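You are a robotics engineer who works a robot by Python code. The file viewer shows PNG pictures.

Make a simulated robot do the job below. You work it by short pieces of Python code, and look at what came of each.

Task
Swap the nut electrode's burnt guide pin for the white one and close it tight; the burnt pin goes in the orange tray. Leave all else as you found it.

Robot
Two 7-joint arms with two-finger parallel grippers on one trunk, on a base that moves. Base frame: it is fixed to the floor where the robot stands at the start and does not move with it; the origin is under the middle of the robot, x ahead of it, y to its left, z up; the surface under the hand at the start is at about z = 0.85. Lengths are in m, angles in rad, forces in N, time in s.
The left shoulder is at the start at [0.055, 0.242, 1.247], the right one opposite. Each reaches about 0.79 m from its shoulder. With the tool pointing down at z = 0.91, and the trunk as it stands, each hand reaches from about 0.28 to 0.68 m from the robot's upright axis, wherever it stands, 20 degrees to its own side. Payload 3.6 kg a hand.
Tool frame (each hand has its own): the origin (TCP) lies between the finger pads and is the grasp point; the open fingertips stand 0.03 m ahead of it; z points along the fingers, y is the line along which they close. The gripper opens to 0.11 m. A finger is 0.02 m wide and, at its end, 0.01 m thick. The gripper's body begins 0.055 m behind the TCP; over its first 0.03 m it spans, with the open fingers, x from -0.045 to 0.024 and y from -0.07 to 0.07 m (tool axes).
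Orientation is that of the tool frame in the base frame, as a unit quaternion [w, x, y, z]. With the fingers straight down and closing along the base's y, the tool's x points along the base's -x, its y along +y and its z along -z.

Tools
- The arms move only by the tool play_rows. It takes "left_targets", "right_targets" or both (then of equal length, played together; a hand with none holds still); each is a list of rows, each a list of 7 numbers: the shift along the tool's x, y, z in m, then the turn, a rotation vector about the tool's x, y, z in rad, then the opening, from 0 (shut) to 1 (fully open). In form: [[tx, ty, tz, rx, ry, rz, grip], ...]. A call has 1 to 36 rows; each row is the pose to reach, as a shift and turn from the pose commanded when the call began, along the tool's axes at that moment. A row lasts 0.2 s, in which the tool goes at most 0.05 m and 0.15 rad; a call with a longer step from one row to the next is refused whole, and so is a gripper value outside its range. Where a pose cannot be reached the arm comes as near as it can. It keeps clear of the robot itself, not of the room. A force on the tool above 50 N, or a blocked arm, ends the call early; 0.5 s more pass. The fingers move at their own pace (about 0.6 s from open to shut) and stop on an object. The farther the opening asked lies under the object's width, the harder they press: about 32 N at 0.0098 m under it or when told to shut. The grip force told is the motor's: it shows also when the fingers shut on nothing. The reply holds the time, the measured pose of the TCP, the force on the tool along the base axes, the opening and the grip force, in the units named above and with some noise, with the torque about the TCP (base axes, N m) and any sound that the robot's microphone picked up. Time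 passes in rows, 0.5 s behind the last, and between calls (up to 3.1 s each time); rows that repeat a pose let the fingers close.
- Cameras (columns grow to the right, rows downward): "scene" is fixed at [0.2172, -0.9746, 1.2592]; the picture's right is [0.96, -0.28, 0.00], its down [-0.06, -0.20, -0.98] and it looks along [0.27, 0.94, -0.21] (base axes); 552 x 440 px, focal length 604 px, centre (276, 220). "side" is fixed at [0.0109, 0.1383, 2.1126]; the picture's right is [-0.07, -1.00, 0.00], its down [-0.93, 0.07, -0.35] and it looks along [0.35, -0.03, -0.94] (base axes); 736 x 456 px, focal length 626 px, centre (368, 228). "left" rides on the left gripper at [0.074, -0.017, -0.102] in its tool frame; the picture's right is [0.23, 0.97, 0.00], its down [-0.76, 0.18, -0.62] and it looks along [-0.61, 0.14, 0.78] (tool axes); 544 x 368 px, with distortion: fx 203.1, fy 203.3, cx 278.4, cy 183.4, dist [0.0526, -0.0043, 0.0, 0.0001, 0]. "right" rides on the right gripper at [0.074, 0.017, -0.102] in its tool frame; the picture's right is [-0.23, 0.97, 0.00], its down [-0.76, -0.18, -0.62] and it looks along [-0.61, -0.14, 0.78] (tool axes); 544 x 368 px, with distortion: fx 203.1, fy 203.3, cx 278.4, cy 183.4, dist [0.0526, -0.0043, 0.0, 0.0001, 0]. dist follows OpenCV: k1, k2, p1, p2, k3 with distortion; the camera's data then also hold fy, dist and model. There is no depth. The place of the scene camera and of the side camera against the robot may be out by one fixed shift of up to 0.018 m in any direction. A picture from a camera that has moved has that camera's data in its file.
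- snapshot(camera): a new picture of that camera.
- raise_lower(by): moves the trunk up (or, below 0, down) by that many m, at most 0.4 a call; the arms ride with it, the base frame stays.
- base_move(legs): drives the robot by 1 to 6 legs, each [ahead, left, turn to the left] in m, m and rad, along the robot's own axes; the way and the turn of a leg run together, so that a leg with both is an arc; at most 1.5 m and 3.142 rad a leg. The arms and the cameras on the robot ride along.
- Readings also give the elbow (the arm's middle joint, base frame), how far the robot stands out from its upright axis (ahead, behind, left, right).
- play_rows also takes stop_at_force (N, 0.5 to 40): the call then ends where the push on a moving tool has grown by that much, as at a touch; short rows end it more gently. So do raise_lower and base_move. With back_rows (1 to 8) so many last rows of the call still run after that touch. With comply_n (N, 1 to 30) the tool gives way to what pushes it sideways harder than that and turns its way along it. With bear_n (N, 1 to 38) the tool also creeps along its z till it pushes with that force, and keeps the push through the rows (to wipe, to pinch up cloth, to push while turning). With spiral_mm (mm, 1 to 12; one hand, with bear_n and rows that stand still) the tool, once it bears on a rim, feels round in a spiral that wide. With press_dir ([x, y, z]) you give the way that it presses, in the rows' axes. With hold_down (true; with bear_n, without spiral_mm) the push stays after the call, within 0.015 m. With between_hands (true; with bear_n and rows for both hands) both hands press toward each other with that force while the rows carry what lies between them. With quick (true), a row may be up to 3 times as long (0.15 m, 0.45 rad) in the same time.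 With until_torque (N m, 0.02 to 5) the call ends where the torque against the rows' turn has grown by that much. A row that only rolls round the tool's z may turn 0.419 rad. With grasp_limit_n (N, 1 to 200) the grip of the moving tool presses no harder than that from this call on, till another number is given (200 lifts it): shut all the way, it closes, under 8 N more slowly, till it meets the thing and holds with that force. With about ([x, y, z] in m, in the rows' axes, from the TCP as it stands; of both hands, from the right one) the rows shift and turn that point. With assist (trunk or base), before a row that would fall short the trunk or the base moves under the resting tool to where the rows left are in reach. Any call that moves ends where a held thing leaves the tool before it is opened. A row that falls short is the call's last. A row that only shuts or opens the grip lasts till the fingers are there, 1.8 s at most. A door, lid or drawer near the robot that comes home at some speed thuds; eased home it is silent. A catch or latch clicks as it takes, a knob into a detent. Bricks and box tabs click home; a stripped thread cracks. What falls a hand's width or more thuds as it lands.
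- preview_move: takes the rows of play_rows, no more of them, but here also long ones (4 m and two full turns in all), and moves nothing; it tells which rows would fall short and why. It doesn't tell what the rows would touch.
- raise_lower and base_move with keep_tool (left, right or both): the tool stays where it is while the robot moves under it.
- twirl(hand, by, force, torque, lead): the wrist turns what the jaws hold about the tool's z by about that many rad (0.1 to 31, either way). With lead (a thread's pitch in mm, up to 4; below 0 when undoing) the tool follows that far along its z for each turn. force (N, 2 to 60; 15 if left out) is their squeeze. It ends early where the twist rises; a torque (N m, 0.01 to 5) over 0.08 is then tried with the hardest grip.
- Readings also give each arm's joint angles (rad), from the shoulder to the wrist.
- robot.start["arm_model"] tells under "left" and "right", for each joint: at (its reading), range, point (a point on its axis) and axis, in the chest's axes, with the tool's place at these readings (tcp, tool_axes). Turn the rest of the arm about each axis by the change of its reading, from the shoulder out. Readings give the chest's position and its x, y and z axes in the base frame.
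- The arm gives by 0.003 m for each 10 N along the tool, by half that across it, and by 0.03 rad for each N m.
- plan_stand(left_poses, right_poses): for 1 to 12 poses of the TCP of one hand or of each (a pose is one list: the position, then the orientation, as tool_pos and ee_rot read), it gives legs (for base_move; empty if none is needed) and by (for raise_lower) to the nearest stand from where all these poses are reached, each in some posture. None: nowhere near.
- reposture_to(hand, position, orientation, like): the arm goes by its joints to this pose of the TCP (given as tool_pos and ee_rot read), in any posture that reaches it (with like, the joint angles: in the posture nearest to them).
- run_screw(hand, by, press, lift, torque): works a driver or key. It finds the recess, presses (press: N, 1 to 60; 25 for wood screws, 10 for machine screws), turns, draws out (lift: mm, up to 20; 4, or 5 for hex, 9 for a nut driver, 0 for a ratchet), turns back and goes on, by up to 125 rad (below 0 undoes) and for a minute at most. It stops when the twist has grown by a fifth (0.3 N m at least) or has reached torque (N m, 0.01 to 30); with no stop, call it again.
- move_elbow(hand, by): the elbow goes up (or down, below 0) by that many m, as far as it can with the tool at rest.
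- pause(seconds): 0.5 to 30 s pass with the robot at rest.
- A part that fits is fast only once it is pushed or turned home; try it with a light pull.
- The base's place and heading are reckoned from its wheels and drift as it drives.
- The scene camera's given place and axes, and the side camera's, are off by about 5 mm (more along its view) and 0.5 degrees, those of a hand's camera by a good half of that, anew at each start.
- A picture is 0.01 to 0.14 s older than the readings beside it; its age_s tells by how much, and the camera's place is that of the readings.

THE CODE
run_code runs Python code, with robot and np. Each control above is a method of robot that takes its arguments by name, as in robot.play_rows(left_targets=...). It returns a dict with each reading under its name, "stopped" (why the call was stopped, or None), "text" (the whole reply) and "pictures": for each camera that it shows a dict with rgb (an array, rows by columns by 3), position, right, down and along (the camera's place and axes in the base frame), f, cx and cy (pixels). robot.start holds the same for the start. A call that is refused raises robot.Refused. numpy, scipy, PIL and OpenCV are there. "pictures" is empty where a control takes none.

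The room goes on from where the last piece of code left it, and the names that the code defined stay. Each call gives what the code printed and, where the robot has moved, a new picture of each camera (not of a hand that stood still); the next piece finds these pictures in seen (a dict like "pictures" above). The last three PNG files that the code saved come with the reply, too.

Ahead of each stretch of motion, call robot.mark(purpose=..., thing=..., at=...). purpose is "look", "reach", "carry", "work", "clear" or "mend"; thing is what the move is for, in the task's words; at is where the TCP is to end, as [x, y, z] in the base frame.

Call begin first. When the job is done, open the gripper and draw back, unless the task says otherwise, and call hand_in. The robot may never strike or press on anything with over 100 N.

Request:
begin()

```text
The code runs in /workdir/runs/start0.
t: 0.0
left_tool_pos: [0.2976, 0.368, 1.1094]
left_ee_rot: [0.0, 0.0, 1.0, 0.0]
left_contact_force: [0.7, 0.8, 0.3]
left_torque: [-0.03, -0.02, 0.0]
left_width: 0.1102
left_grasp_force: 0.1
left_joint angles: [0.393, 1.665, -0.126, 2.379, 2.409, -1.984, 1.447]
left_elbow: [0.0741, 0.5505, 1.2766]
right_tool_pos: [0.4373, 0.0198, 1.1504]
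right_ee_rot: [0.0, -0.001, 1.0, 0.0]
right_contact_force: [1.0, -0.7, -0.5]
right_torque: [0.01, 0.0, -0.01]
right_width: 0.11
right_grasp_force: 0.1
right_joint angles: [1.976, 0.141, -1.655, 1.534, -1.862, 1.874, -2.363]
right_elbow: [0.3545, -0.256, 1.3381]
trunk travel left (down, up): [-0.362, 0.401]
robot x, y, heading: [0.0004, -0.0008, -0.004]
stands out: [0.497, 0.273, 0.623, 0.314]
chest position: [0.0356, 0.0005, 1.2487]
chest axes: [[0.9952, 0.0, -0.0979], [0.0, 1.0, -0.0002], [0.0979, 0.0002, 0.9952]]
at 0 s; pictures: scene, right, left, side
```

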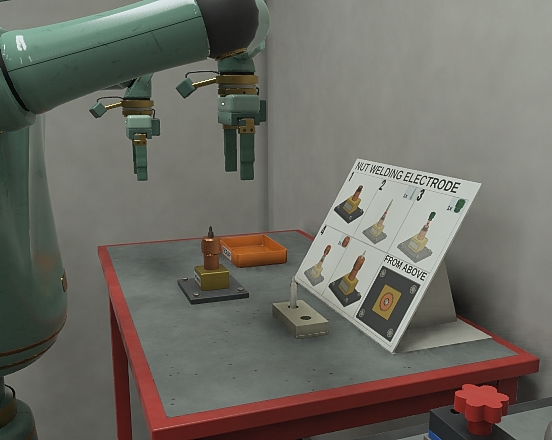

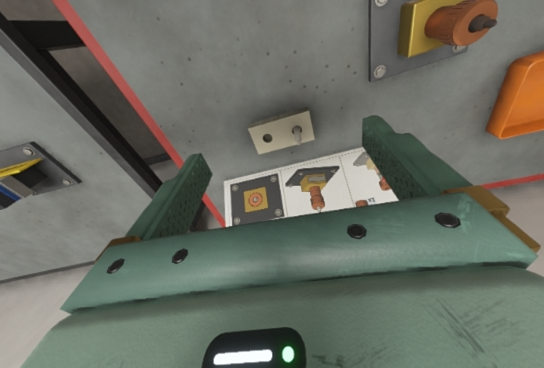

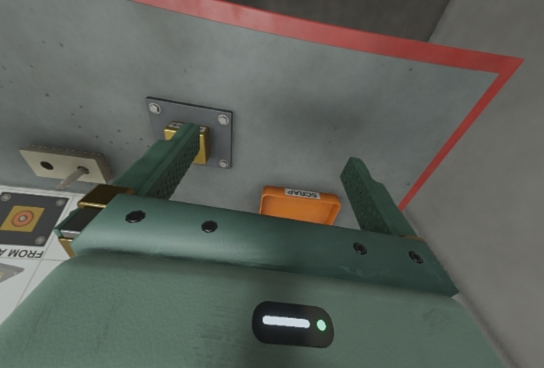

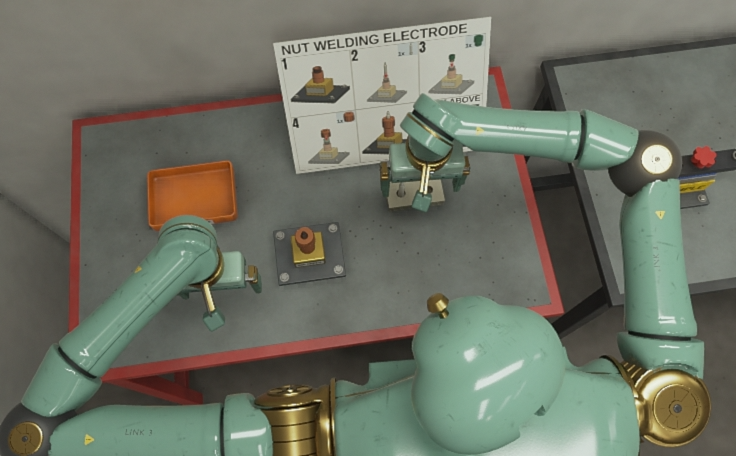

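```python
from PIL import Image
import cv2
P=robot.start["pictures"]
print(robot.start.keys())
for k,v in P.items():
    print(k,{a:(b if a!='rgb' else b.shape) for a,b in v.items()})
def crop(p,box,s,name):
    im=Image.fromarray(p['rgb'] if isinstance(p,dict) else p).crop(box)
    im=im.resize((int(im.width*s),int(im.height*s)),Image.BICUBIC); im.save(name)
crop(P['scene'],(280,145,500,365),5,'a.png')
crop(P['side'],(265,5,505,185),5,'b.png')
crop(P['scene'],(165,210,345,350),6,'c.png')
print(robot.start["arm_model"])
```

```text
dict_keys(['stopped', 'text', 't', 'left_tool_pos', 'left_ee_rot', 'left_contact_force', 'left_torque', 'left_width', 'left_grasp_force', 'left_joint angles', 'left_elbow', 'right_tool_pos', 'right_ee_rot', 'right_contact_force', 'right_torque', 'right_width', 'right_grasp_force', 'right_joint angles', 'right_elbow', 'trunk travel left (down, up)', 'robot x, y, heading', 'stands out', 'chest position', 'chest axes', 'pictures', 'arm_model'])
scene {'position': array([ 0.2172, -0.9746,  1.2592]), 'right': array([ 0.9608, -0.2773,  0.    ]), 'down': array([-0.0583, -0.202 , -0.9777]), 'along': array([ 0.2711,  0.9393, -0.2102]), 'f': 604.4, 'cx': 276.0, 'cy': 220.0, 'age_s': 0.084, 'rgb': (440, 552, 3)}
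right {'position': array([0.3638, 0.0389, 1.253 ]), 'right': array([ 2.272e-01,  9.738e-01, -7.000e-04]), 'down': array([ 0.7625, -0.1774,  0.6222]), 'along': array([ 0.6059, -0.1419, -0.7828]), 'f': 203.1, 'cx': 278.4, 'cy': 183.4, 'fy': 203.3, 'dist': array([ 0.0526, -0.0043,  0.    ,  0.0001,  0.    ]), 'model': 'radial', 'age_s': 0.03, 'rgb': (368, 544, 3)}
left {'position': array([0.2234, 0.353 , 1.2131]), 'right': array([-2.261e-01,  9.741e-01,  5.000e-04]), 'down': array([0.7615, 0.1764, 0.6237]), 'along': array([ 0.6074,  0.1414, -0.7816]), 'f': 203.1, 'cx': 278.4, 'cy': 183.4, 'fy': 203.3, 'dist': array([ 0.0526, -0.0043,  0.    ,  0.0001,  0.    ]), 'model': 'radial', 'age_s': 0.035, 'rgb': (368, 544, 3)}
side {'position': array([0.0109, 0.1383, 2.1126]), 'right': array([-0.0745, -0.9972,  0.    ]), 'down': array([-0.9349,  0.0699, -0.3481]), 'along': array([ 0.3471, -0.0259, -0.9375]), 'f': 626.4, 'cx': 368.0, 'cy': 228.0, 'age_s': 0.103, 'rgb': (456, 736, 3)}
{'left': {'at': [0.39218, 1.6647, -0.12584, 2.37958, 2.40925, -1.98479, 1.44723], 'range': [[-1.15192, 2.96706], [-0.40143, 2.56563], [-2.56563, 2.56563], [0.03491, 2.51327], [-2.86234, 2.86234], [-2.86234, 2.86234], [-3.00197, 3.00197]], 'point': [[0.0195, 0.1734, 0.0003], [0.0195, 0.2415, 0.0003], [0.0161, 0.3346, 0.0084], [0.0364, 0.5524, 0.0351], [0.1197, 0.5071, 0.0534], [0.2552, 0.3676, 0.0768], [0.2606, 0.3676, 0.0221]], 'axis': [[0.0, -1.0, -0.0002], [0.9239, -0.0001, 0.3826], [0.0359, -0.9956, -0.0868], [0.262, 0.0932, -0.9606], [-0.6917, 0.7122, -0.1196], [-0.9043, -0.1066, 0.4134], [-0.0981, -0.0005, 0.9952]], 'slides': [False, False, False, False, False, False, False], 'tcp': [0.2739, 0.3677, -0.1123], 'tool_axes': [[-0.9952, 0.0004, -0.0981], [0.0004, 1.0, 0.0005], [0.0981, 0.0005, -0.9952]]},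 'right': {'at': [1.97536, 0.1419, -1.65405, 1.53502, -1.86296, 1.87448, -2.36352], 'range': [[-1.15192, 2.96706], [-0.40143, 2.56563], [-2.56563, 2.56563], [0.03491, 2.51327], [-2.86234, 2.86234], [-2.86234, 2.86234], [-3.00197, 3.00197]], 'point': [[0.0195, -0.1739, 0.0002], [0.0195, -0.242, 0.0002], [0.1046, -0.2552, 0.0367], [0.3081, -0.2573, 0.1213], [0.3524, -0.1721, 0.132], [0.3905, 0.02, 0.1307], [0.3958, 0.02, 0.076]], 'axis': [[0.0, -1.0, -0.0002], [0.394, 0.0002, -0.9191], [0.9099, -0.1415, 0.3901], [-0.3819, 0.0821, 0.9206], [0.1947, 0.9808, -0.0067], [-0.5565, 0.6166, -0.5568], [0.0974, 0.0003, -0.9952]], 'slides': [False, False, False, False, False, False, False], 'tcp': [0.409, 0.02, -0.0584], 'tool_axes': [[-0.9952, -0.0004, -0.0974], [-0.0005, 1.0, 0.0002], [0.0974, 0.0003, -0.9952]]}}
at 0 s; pictures: a.png, b.png, c.png
```

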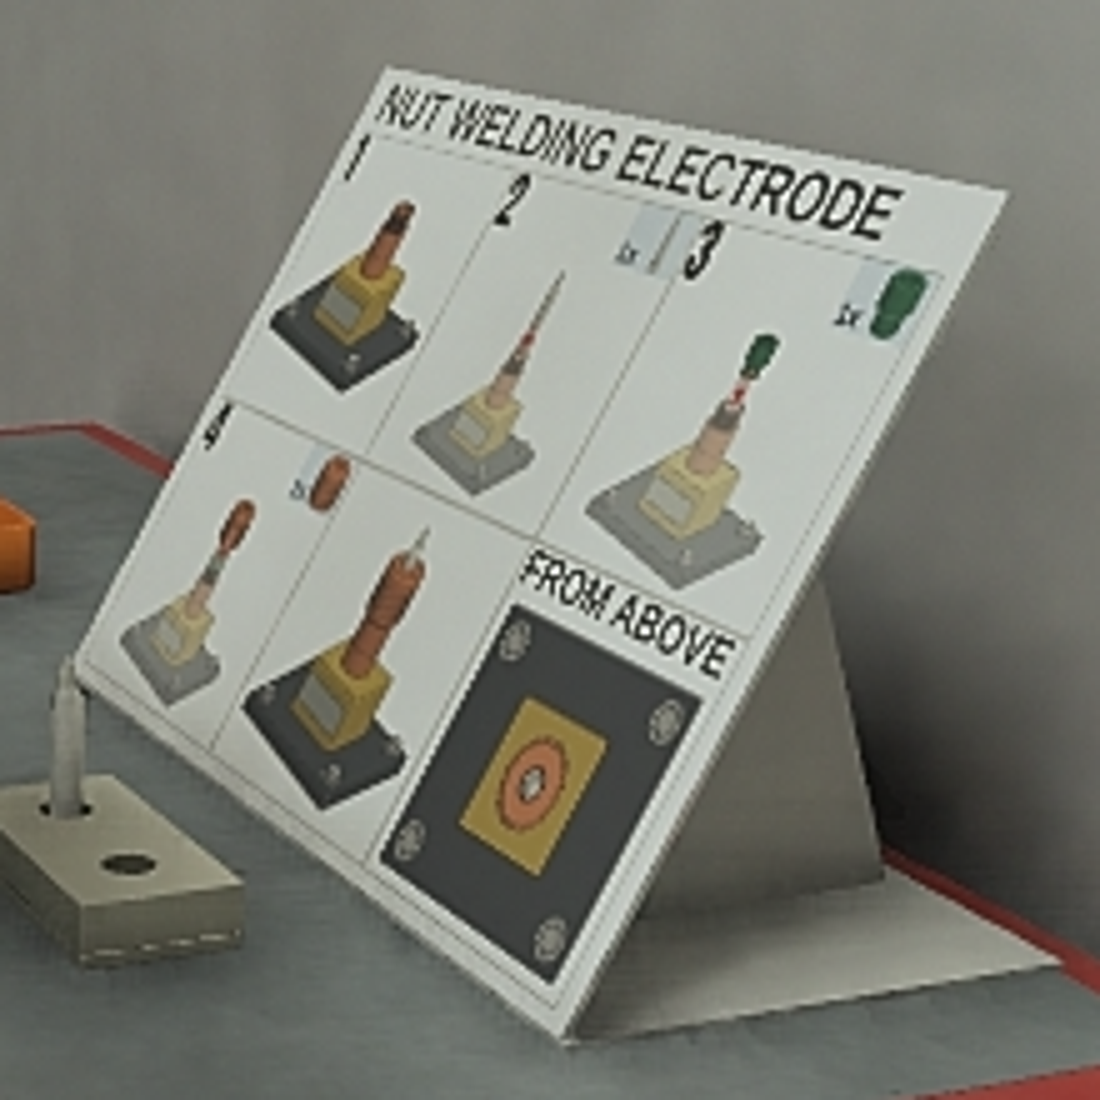

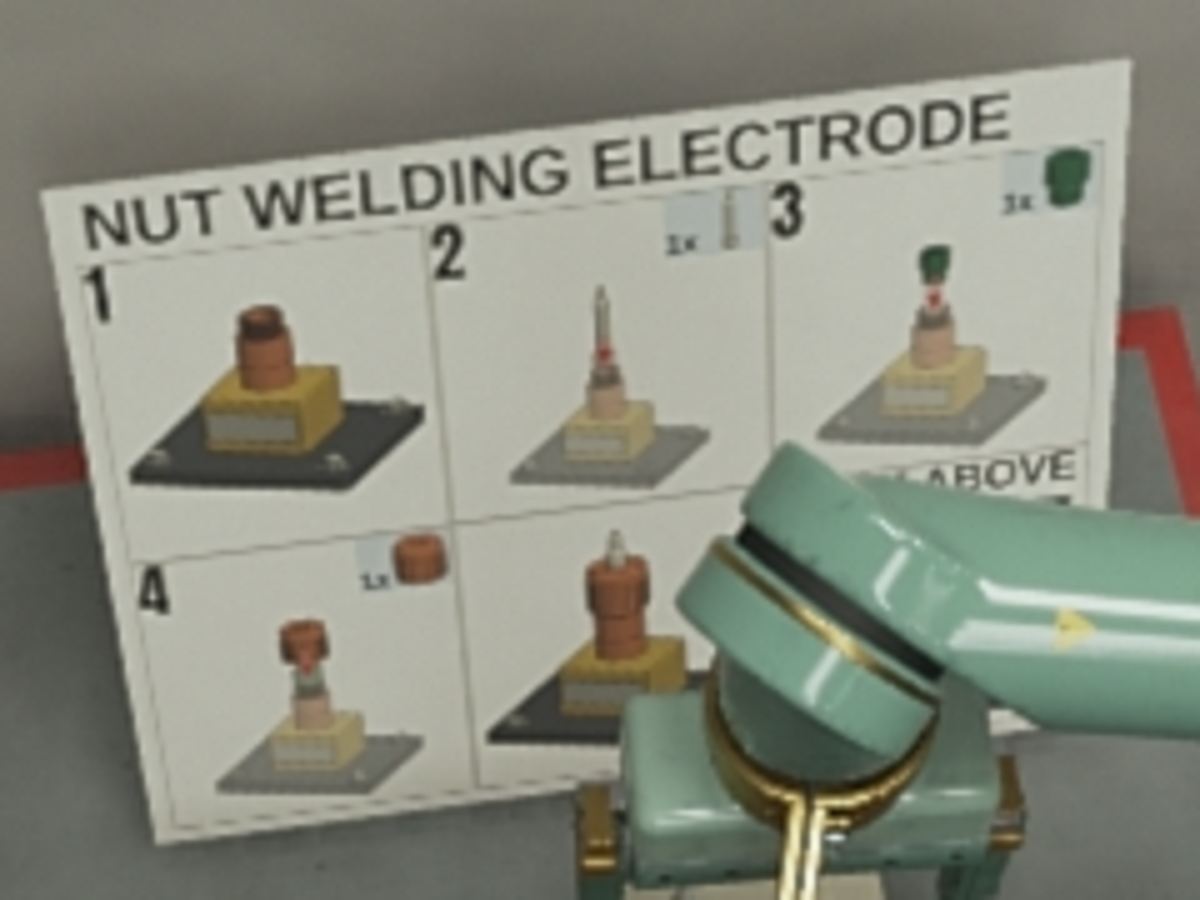

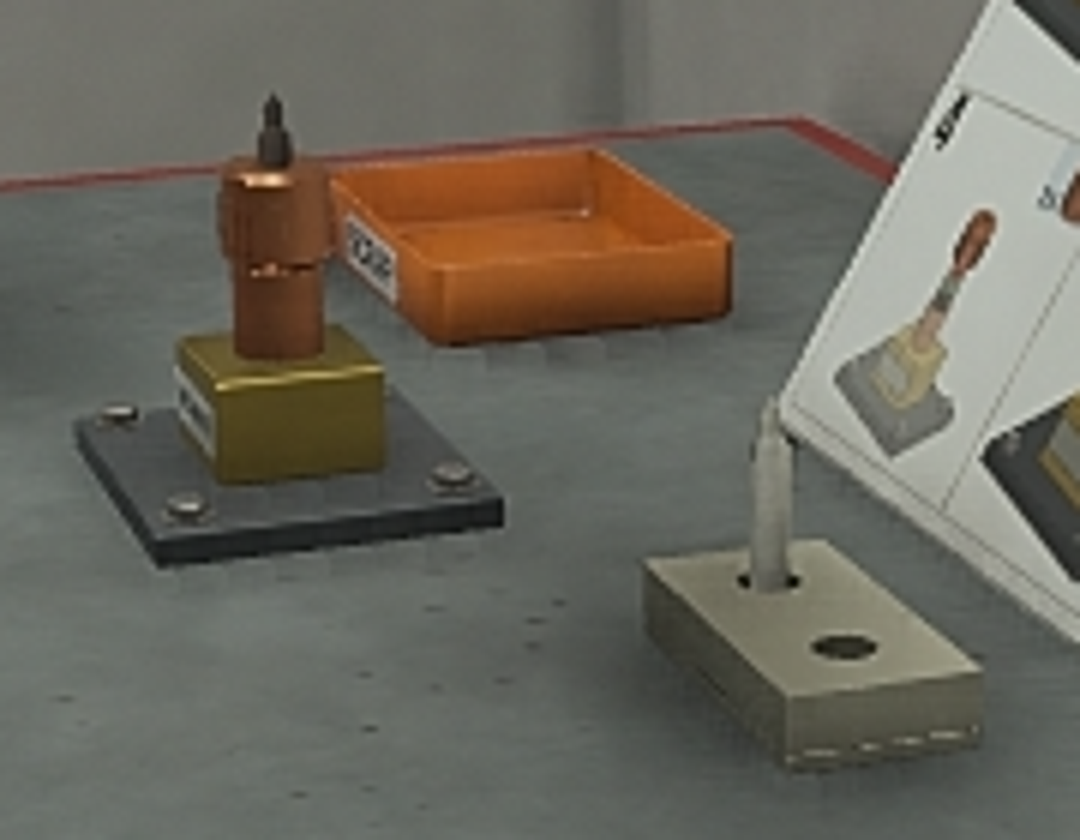

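```python
def avg(cam,n=8):
    acc=[];
    for i in range(n):
        r=robot.snapshot(camera=cam)
        p=r['pictures'][cam]; acc.append(p['rgb'].astype(float))
    q=dict(p); q['rgb']=np.clip(np.mean(acc,0),0,255).astype(np.uint8); q['fl']=np.mean(acc,0)
    return q
A={c:avg(c,6) for c in ['scene','side','right','left']}
crop(A['right'],(215,95,395,235),6,'a.png')
crop(A['right'],(360,0,544,140),6,'b.png')
crop(A['side'],(135,150,455,300),4,'c.png')
print(robot.snapshot(camera='scene')['text'])
```

```text
taken
at 0 s; pictures: a.png, b.png, c.png
```

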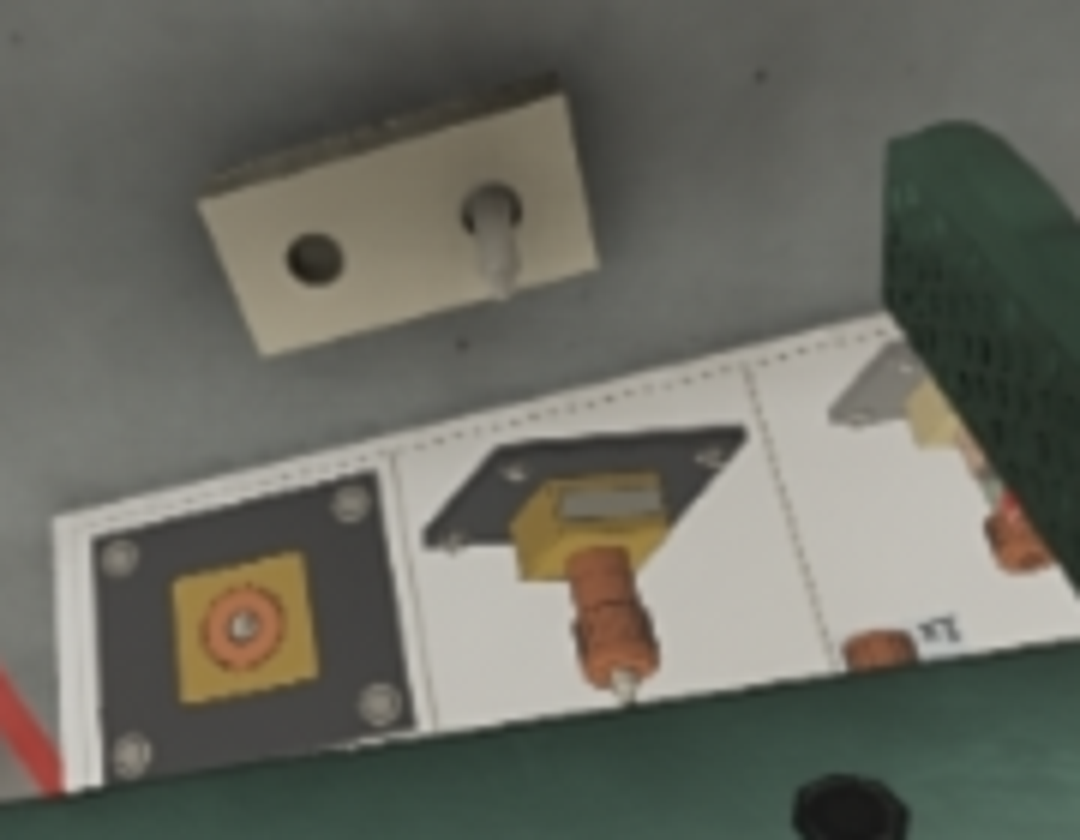

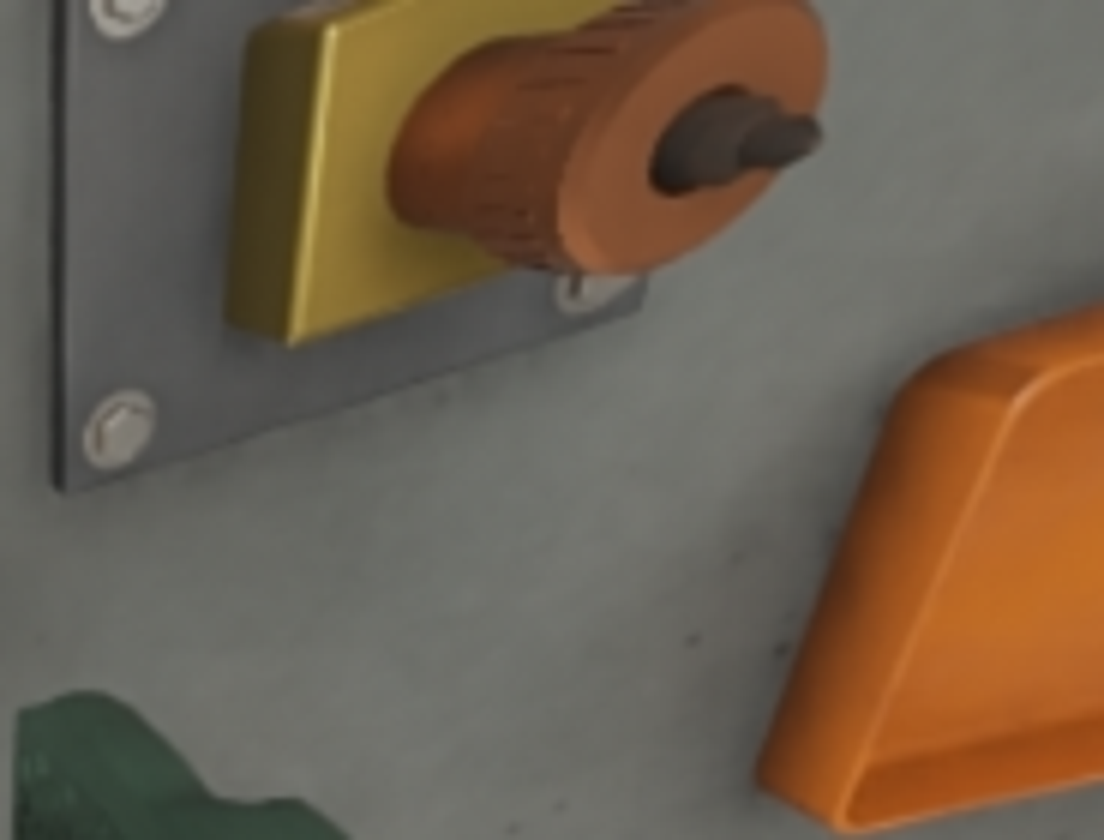

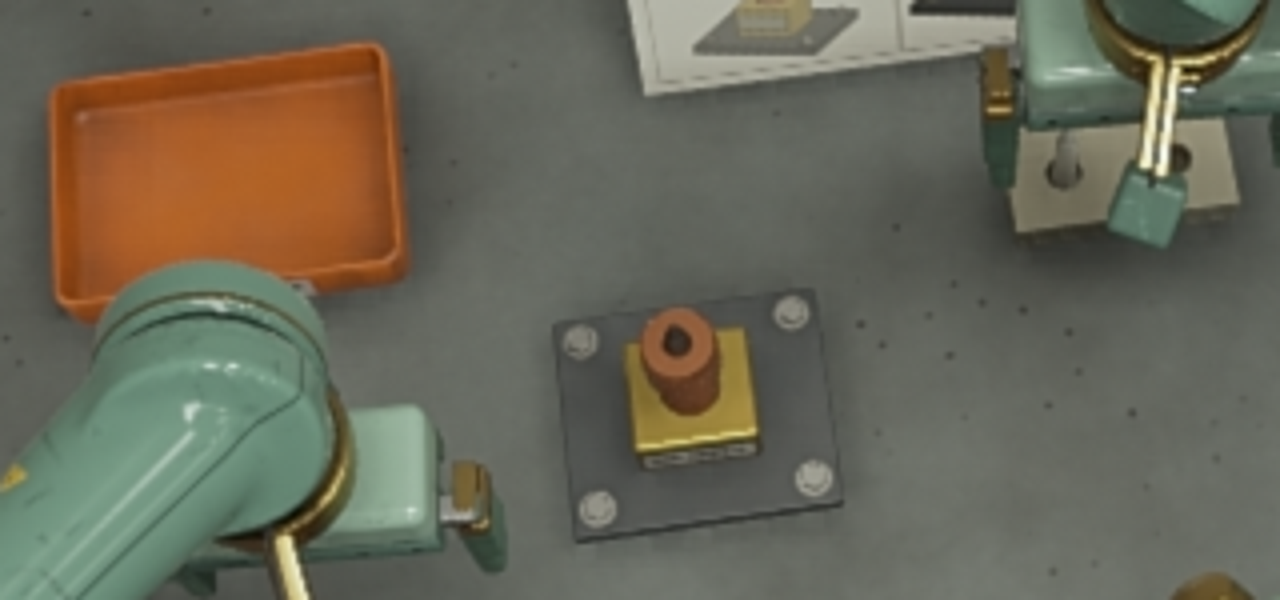

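```python
crop(A['left'],(10,85,250,205),5,'a.png')
crop(A['scene'],(170,218,260,312),11,'b.png')
crop(A['scene'],(262,268,338,344),13,'c.png')
```

```text
at 0 s; pictures: a.png, b.png, c.png
```

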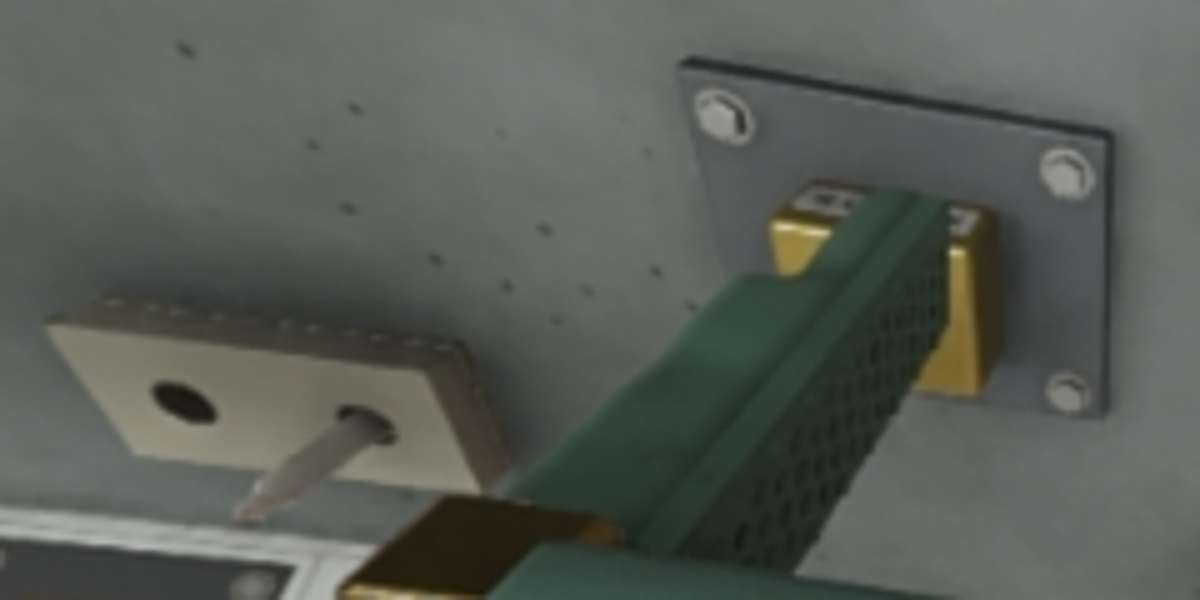

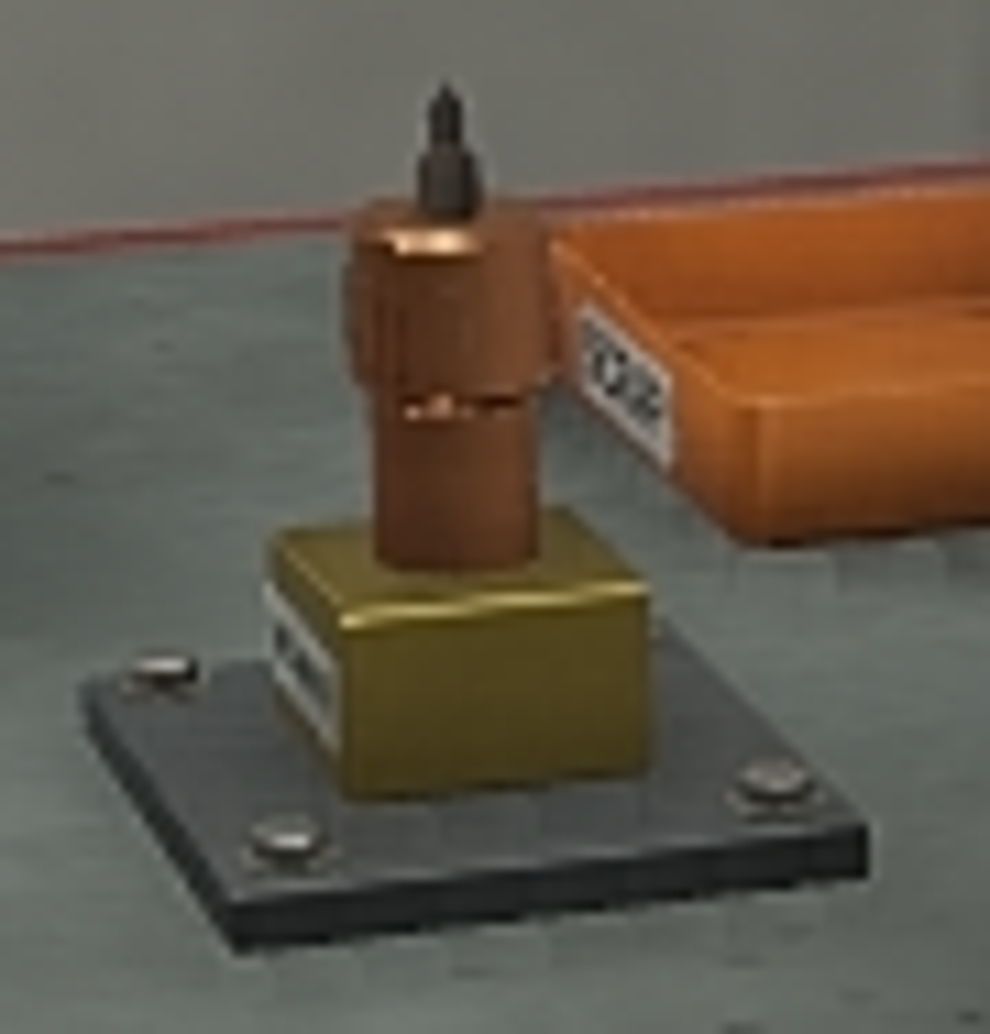

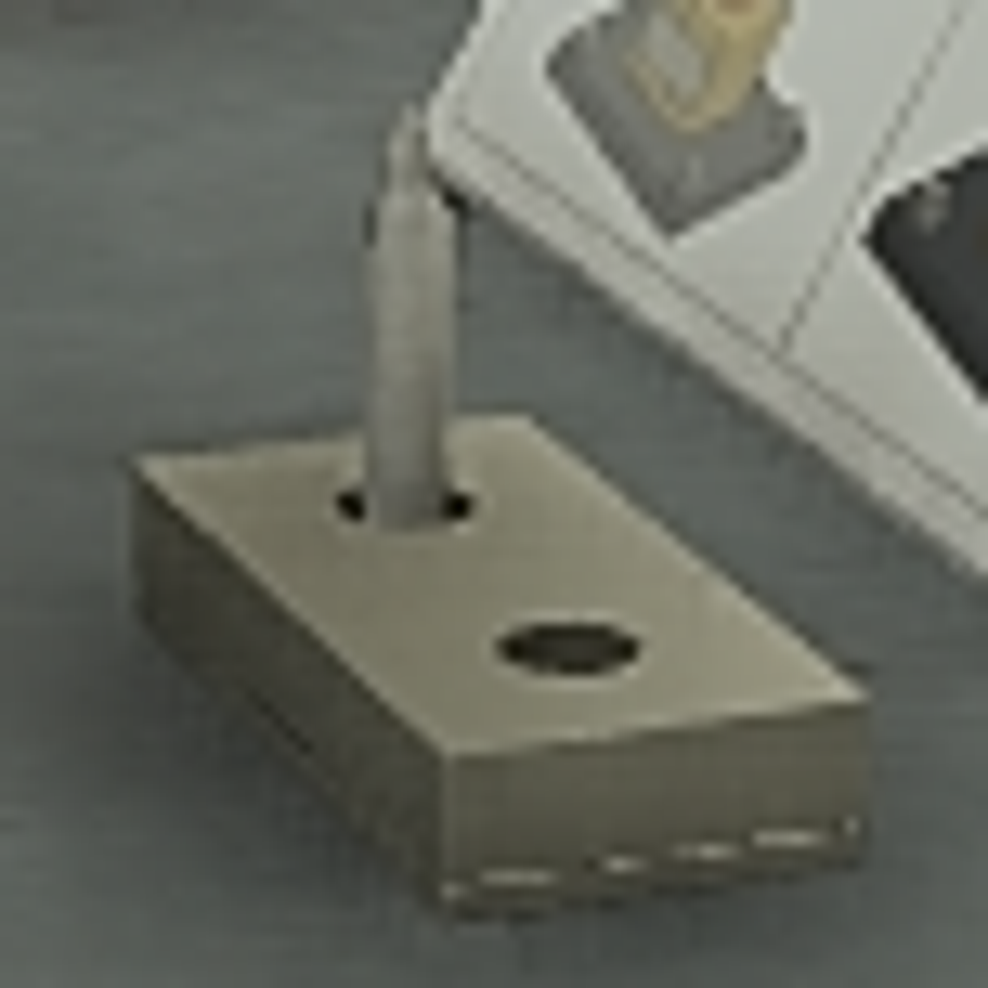

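```python
from scipy.spatial.transform import Rotation as Ro
from scipy.optimize import least_squares
np.set_printoptions(precision=4,suppress=True,linewidth=150)
def camR(p): return np.array([p['right'],p['down'],p['along']]).T
def proj(p,X,e=np.zeros(6)):
    R=camR(p); 
    c=np.asarray(p['position'])+R@e[:3]; R=R@Ro.from_rotvec(e[3:]).as_matrix()
    x=(np.asarray(X)-c)@R; u=x[...,0]/x[...,2]; v=x[...,1]/x[...,2]
    if 'dist' in p:
        k1,k2,p1,p2,k3=p['dist']; r2=u*u+v*v; s=1+k1*r2+k2*r2*r2
        u,v=u*s+2*p1*u*v+p2*(r2+2*u*u), v*s+p1*(r2+2*v*v)+2*p2*u*v
    return np.stack([p['cx']+p['f']*u,p['cy']+p.get('fy',p['f'])*v],-1)
V={'scene0':('scene',A['scene']),'side0':('side',A['side']),'right0':('right',A['right']),'left0':('left',A['left'])}
OBS=[]
def add(view,off,s,d):
    for k,(a,b) in d.items(): OBS.append((view,k,np.array([off[0]+a/s,off[1]+b/s])))
add('scene0',(170,218),11,dict(btip=(446,80),captop=(450,212),bNL=(162,664),bNR=(286,832),bFR=(777,773),pNL=(78,681),pNR=(229,908),pFR=(868,826),gNR=(343,620),gFR=(648,586),gNL=(270,538)))
add('scene0',(262,268),13,dict(wtip=(412,100),h1=(404,503),h2=(568,648),kNL=(132,459),kFL=(524,415),kFR=(872,697),kNR=(446,757)))
add('side0',(135,150),4,dict(captop=(677,343),bNL=(597,508),bNR=(814,477),bFR=(791,312),bFL=(579,341),pNL=(576,540),pNR=(843,501),pFR=(814,288),pFL=(554,324),h1=(1064,173),kNL=(1016,233),kNR=(1240,204),gNL=(637,448),gNR=(757,432),gFR=(744,328)))
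add('right0',(215,95),6,dict(h1=(492,212),h2=(316,259),kNR=(198,204),kNL=(566,93),kFL=(599,267),kFR=(263,357),wtip=(503,299)))
add('right0',(360,0),6,dict(btip=(823,131),captop=(703,139),bFR=(123,431),pFR=(66,491),gFR=(291,343),gNR=(332,27)))
add('left0',(10,85),5,dict(h1=(367,425),h2=(184,402),kNR=(46,323),kNL=(425,372),kFR=(134,454),wtip=(238,520),bNR=(721,117),bNL=(1066,175),bFL=(1066,394),pNR=(680,66),pNL=(1108,139),pFL=(1102,417)))
SIG={'scene':[.012,.012,.012,.01,.01,.01],'side':[.012,.012,.012,.01,.01,.01],'right':[.003]*3+[.005]*3,'left':[.003]*3+[.005]*3}
CAMS=list(SIG)
def BA(show=True):
    global E,PT
    names=sorted({o[1] for o in OBS})
    def res(x):
        e={c:x[6*i:6*i+6] for i,c in enumerate(CAMS)}; pts={n:x[24+3*i:27+3*i] for i,n in enumerate(names)}
        r=[(proj(V[v][1],pts[k],e[V[v][0]])-uv)/0.4 for v,k,uv in OBS]
        r+=[e[c]/np.array(SIG[c]) for c in CAMS]
        return np.concatenate(r)
    x0=np.r_[np.zeros(24),np.tile([.48,.12,.88],len(names))]
    s=least_squares(res,x0,loss='soft_l1',x_scale=0.01); x=s.x
    E={c:x[6*i:6*i+6] for i,c in enumerate(CAMS)}; PT={n:x[24+3*i:27+3*i] for i,n in enumerate(names)}
    if show:
        for c in CAMS: print(c,E[c])
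        for n in names: print(n,PT[n],[ (v,round(float(np.linalg.norm(proj(V[v][1],PT[k],E[V[v][0]])-uv)),1)) for v,k,uv in OBS if k==n])
BA()
```

```text
scene [-0.0017  0.0045  0.0113  0.0073 -0.      0.0005]
side [-0.0083  0.0027  0.002  -0.001   0.0021  0.0028]
right [-0.0013  0.0012  0.006  -0.0027 -0.0011 -0.0022]
left [ 0.0015 -0.0003 -0.0061  0.0015 -0.0007  0.0008]
bFL [0.4655 0.2957 0.8688] [('side0', 0.1), ('left0', 0.1)]
bFR [0.4745 0.183  0.8672] [('scene0', 0.2), ('side0', 0.5), ('right0', 0.3)]
bNL [0.3752 0.2898 0.8652] [('scene0', 0.2), ('side0', 0.1), ('left0', 0.1)]
bNR [0.3824 0.1774 0.8664] [('scene0', 0.3), ('side0', 0.1), ('left0', 0.3)]
btip [0.4243 0.2369 0.9902] [('scene0', 0.5), ('right0', 0.1)]
captop [0.4255 0.2373 0.9651] [('scene0', 0.1), ('side0', 0.1), ('right0', 0.1)]
gFR [0.4562 0.2074 0.8979] [('scene0', 0.1), ('side0', 0.3), ('right0', 0.2)]
gNL [0.3949 0.2651 0.8965] [('scene0', 0.4), ('side0', 0.4)]
gNR [0.3991 0.205  0.8974] [('scene0', 0.4), ('side0', 0.5), ('right0', 0.3)]
h1 [0.5388 0.0328 0.8743] [('scene0', 0.3), ('side0', 0.2), ('right0', 0.1), ('left0', 0.1)]
h2 [ 0.5421 -0.0274  0.8742] [('scene0', 0.1), ('right0', 0.2), ('left0', 0.1)]
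kFL [0.5667 0.0645 0.8735] [('scene0', 0.0), ('right0', 0.1)]
kFR [ 0.5742 -0.0557  0.8743] [('scene0', 0.2), ('right0', 0.3), ('left0', 0.1)]
kNL [0.5068 0.0612 0.8741] [('scene0', 0.1), ('side0', 0.3), ('right0', 0.1), ('left0', 0.2)]
kNR [ 0.5152 -0.0586  0.8733] [('scene0', 0.2), ('side0', 0.4), ('right0', 0.4), ('left0', 0.4)]
pFL [0.4791 0.3097 0.861 ] [('side0', 0.1), ('left0', 0.1)]
pFR [0.4888 0.1712 0.8598] [('scene0', 0.1), ('side0', 0.2), ('right0', 0.2)]
pNL [0.3608 0.3021 0.8594] [('scene0', 0.1), ('side0', 0.3), ('left0', 0.3)]
pNR [0.3708 0.1634 0.8584] [('scene0', 0.3), ('side0', 0.0), ('left0', 0.2)]
wtip [0.5391 0.0324 0.9325] [('scene0', 0.2), ('right0', 0.2), ('left0', 0.2)]
at 0 s; pictures: none, as the robot has not moved
```

```python
src=np.float32([[280+387/5,145+66/5],[280+1010/5,145+192/5],[280+565/5,145+1043/5],[280+70/5,145+668/5]])-0.5
dst=np.float32([[0,0],[1200,0],[1200,900],[0,900]])
Image.fromarray(cv2.warpPerspective(A['scene']['rgb'],cv2.getPerspectiveTransform(src,dst),(1200,900),flags=cv2.INTER_CUBIC)).save('a.png')
crop(A['side'],(365,28,492,108),10,'b.png')
crop(A['side'],(0,0,736,456),2,'c.png')
```

```text
at 0 s; pictures: a.png, b.png, c.png
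```

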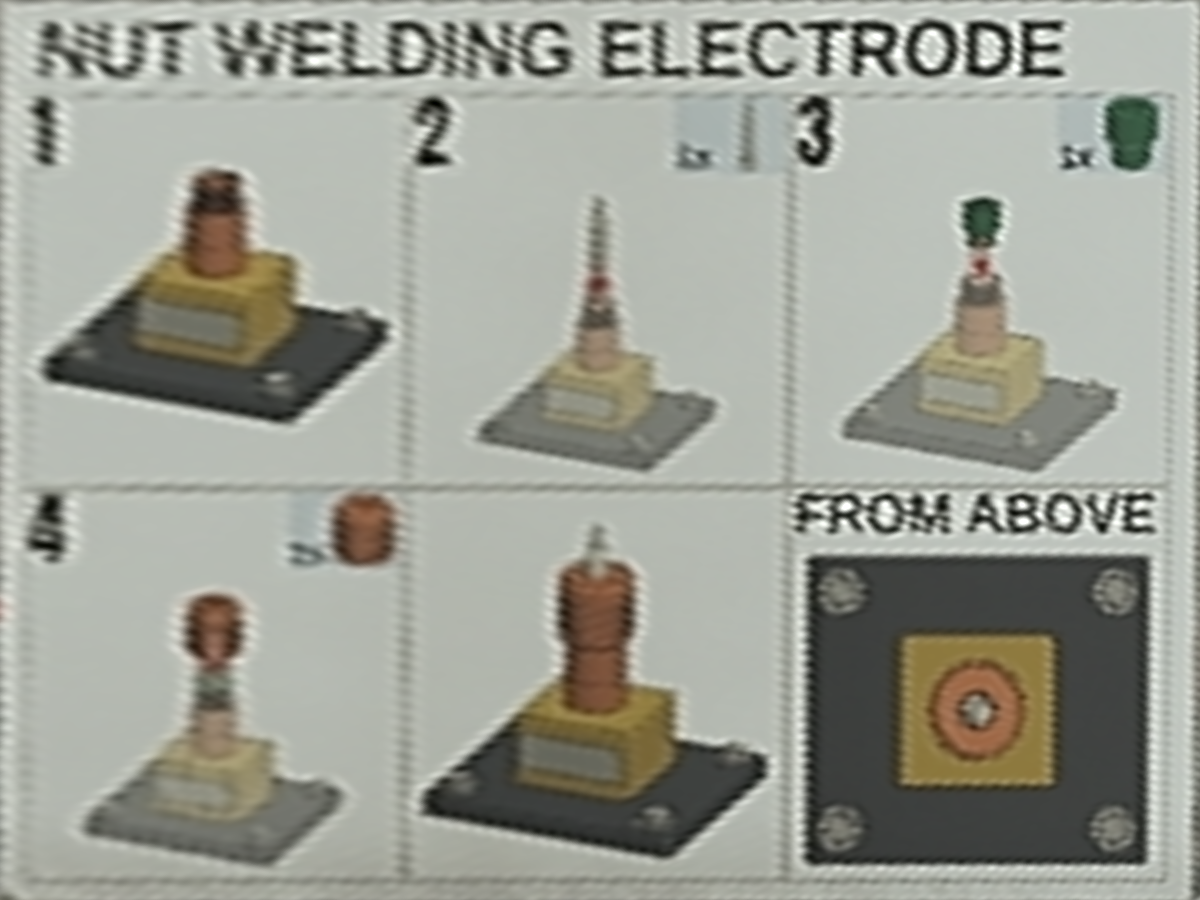

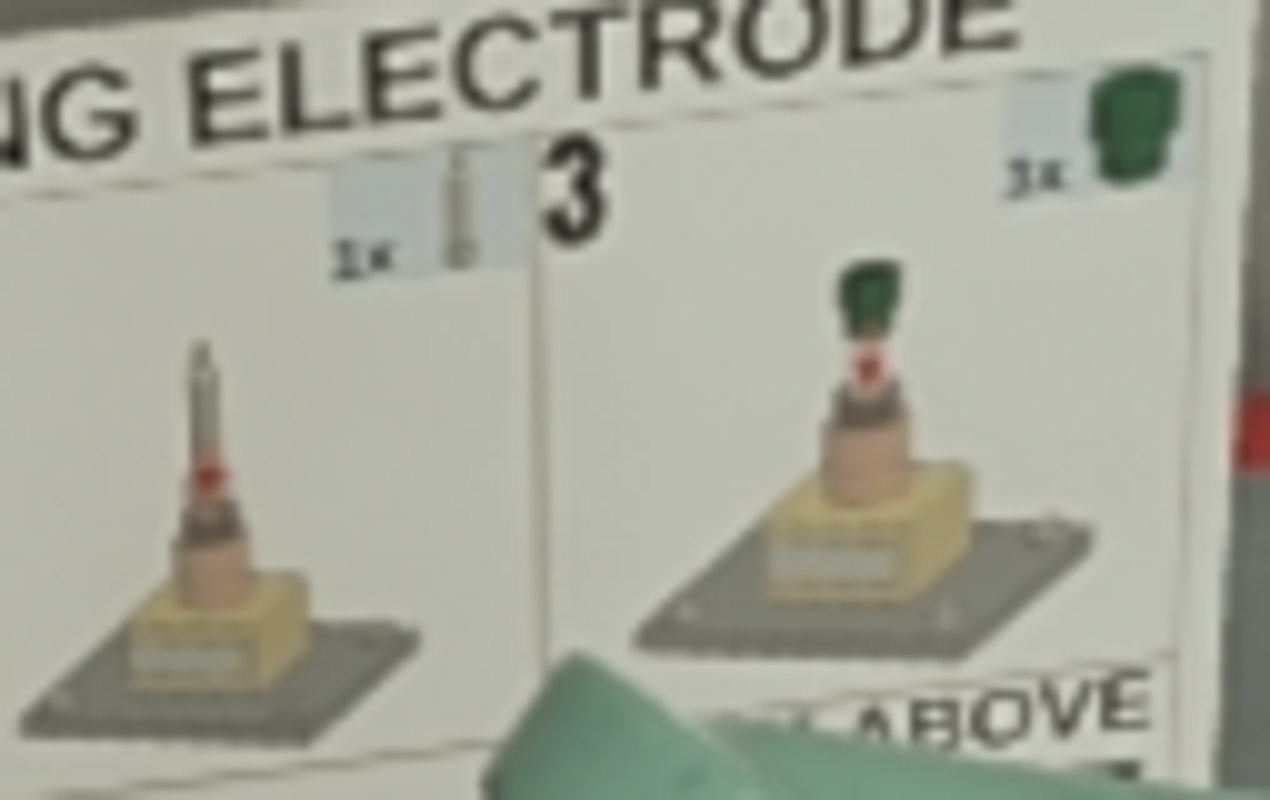

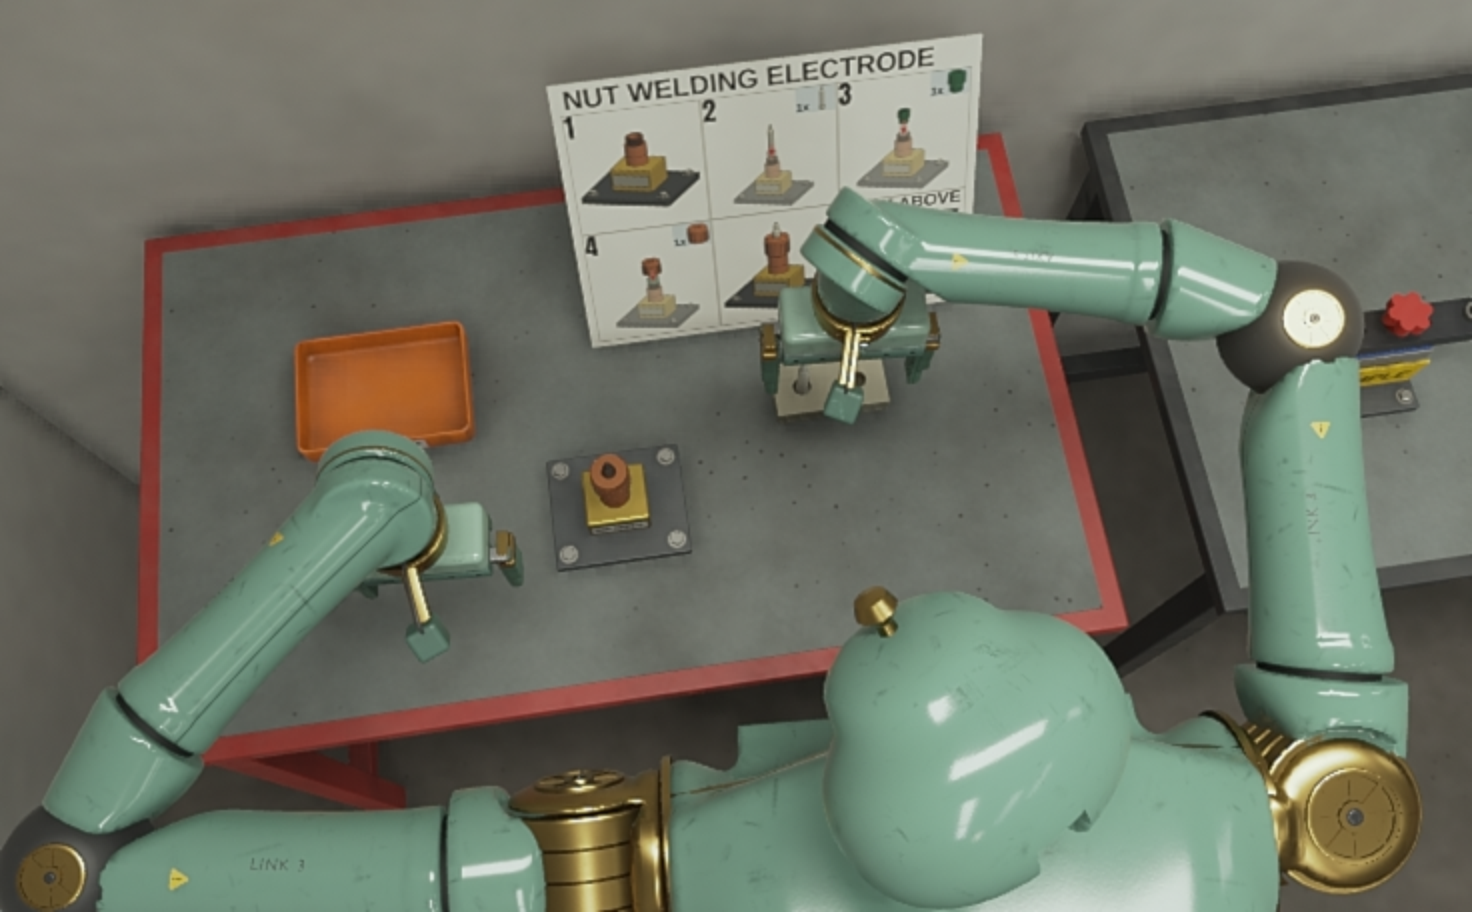

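```python
def q2R(q): return Ro.from_quat([q[1],q[2],q[3],q[0]]).as_matrix()
R0=q2R([0,0,1,0])
def Rz(a): return Ro.from_rotvec([0,0,a]).as_matrix()@R0
S={'p':np.array(robot.start['left_tool_pos']),'R':q2R(robot.start['left_ee_rot']),'g':1.0}
last=robot.start
def sync(r):
    S['p']=np.array(r['left_tool_pos']); S['R']=q2R(r['left_ee_rot'])
def row(p,R,g):
    return [*map(float,S['R'].T@(np.asarray(p)-S['p'])),*map(float,Ro.from_matrix(S['R'].T@R).as_rotvec()),float(g)]
def path(pts,R=None,g=None,step=0.03,blend=0.03,hold=0):
    R=S['R'] if R is None else R; g=S['g'] if g is None else g
    W=[S['p']]+[np.asarray(p,float) for p in pts]; D=[W[0]]
    for i in range(1,len(W)-1):
        a,b,c=W[i-1:i+2]; la=np.linalg.norm(a-b); lc=np.linalg.norm(c-b)
        s=b+(a-b)/la*min(blend,la/2); e=b+(c-b)/lc*min(blend,lc/2)
        D+=[(1-t)**2*s+2*t*(1-t)*b+t*t*e for t in np.linspace(0,1,9)]
    D=np.array(D+[W[-1]]); L=np.r_[0,np.cumsum(np.linalg.norm(np.diff(D,axis=0),axis=1)+1e-9)]
    rv=Ro.from_matrix(S['R'].T@R).as_rotvec()
    n=int(max(2,np.ceil(1.5*L[-1]/step),np.ceil(1.5*np.linalg.norm(rv)/0.14)))
    rows=[]
    for i in range(1,n+1):
        t=i/n; s=3*t*t-2*t**3
        p=np.array([np.interp(s*L[-1],L,D[:,k]) for k in range(3)])
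        rows.append(row(p,S['R']@Ro.from_rotvec(rv*s).as_matrix(),g))
    return rows+[rows[-1]]*hold,W[-1],R,g
def show(r):
    print('t',r['t'],'stop',r['stopped'],'| pos',np.array(r['left_tool_pos']),'rot',Ro.from_matrix(q2R(r['left_ee_rot'])@R0.T).as_rotvec(),'F',r['left_contact_force'],'T',r['left_torque'],'w',r['left_width'],'gf',r['left_grasp_force'],{k:v for k,v in r.items() if 'sound' in k or 'heard' in k})
def go(pts,R=None,g=None,step=0.03,blend=0.03,hold=0,**kw):
    global last
    rows,p,R,g=path(pts,R,g,step,blend,hold)
    r=robot.play_rows(left_targets=rows,**kw); last=r
    S.update(p=p,R=R,g=g)
    if r['stopped']: sync(r)
    show(r); return r
def grip(g,n=1,**kw):
    global last
    r=robot.play_rows(left_targets=[[0,0,0,0,0,0,g]]*n,**kw); S['g']=g; last=r; show(r); return r
print(robot.preview_move(left_targets=[row(p,R0,.6) for p in [(0.426,0.237,1.04),(0.426,0.237,0.965),(0.42,0.38,0.885),(0.54,0.43,0.93),(0.539,0.033,1.02),(0.542,-0.027,0.91)]])['text'])
robot.mark(purpose='reach',thing="nut electrode's cap",at=[0.426,0.237,0.968])
r=go([(0.426,0.237,1.06),(0.426,0.237,1.025)],R=R0,g=0.6,step=0.04,blend=0.05)
print(r['text'])
L1=avg('left',4); S1=avg('scene',4)
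crop(L1,(190,50,370,220),6,'a.png'); crop(S1,(160,150,270,290),7,'b.png')
```

```text
left hand would fall short: row 6 (row 6: the arm would meet the other arm; short by 0.094 m and 0.0 rad; another posture of the arm reaches the last pose; with assist the robot looks for a place from which the rows are in reach)
t 2.4 stop None | pos [0.4243 0.2345 1.0238] rot [ 0.     0.002 -0.002] F [0.2, 0.6, 0.0] T [-0.01, -0.01, 0.0] w 0.0656 gf 0.1 {}
t: 2.4
left_tool_pos: [0.4243, 0.2345, 1.0238]
left_ee_rot: [-0.001, 0.001, 1.0, 0.0]
left_contact_force: [0.2, 0.6, 0.0]
left_torque: [-0.01, -0.01, 0.0]
left_width: 0.0656
left_grasp_force: 0.1
left_joint angles: [-0.867, 2.452, 0.667, 2.012, 2.147, -1.133, 1.332]
left_elbow: [0.2745, 0.4297, 1.371]
right_tool_pos: [0.437, 0.0197, 1.1504]
right_ee_rot: [0.0, -0.001, 1.0, 0.0]
right_contact_force: [-0.5, -0.1, -0.6]
right_torque: [0.01, 0.0, 0.01]
right_width: 0.11
right_grasp_force: 0.1
right_joint angles: [1.974, 0.141, -1.655, 1.536, -1.862, 1.874, -2.363]
right_elbow: [0.3545, -0.2559, 1.3409]
left joints allow a turn about the tool's z of: [4.538, -1.745]
trunk travel left (down, up): [-0.362, 0.401]
robot x, y, heading: [0.0004, -0.0008, -0.004]
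stands out: [0.496, 0.273, 0.503, 0.314]
chest position: [0.0356, 0.0004, 1.249]
chest axes: [[0.9952, -0.0001, -0.0977], [0.0001, 1.0, -0.0001], [0.0977, 0.0001, 0.9952]]
at 2 s; pictures: scene, left, side, a.png, b.png
```

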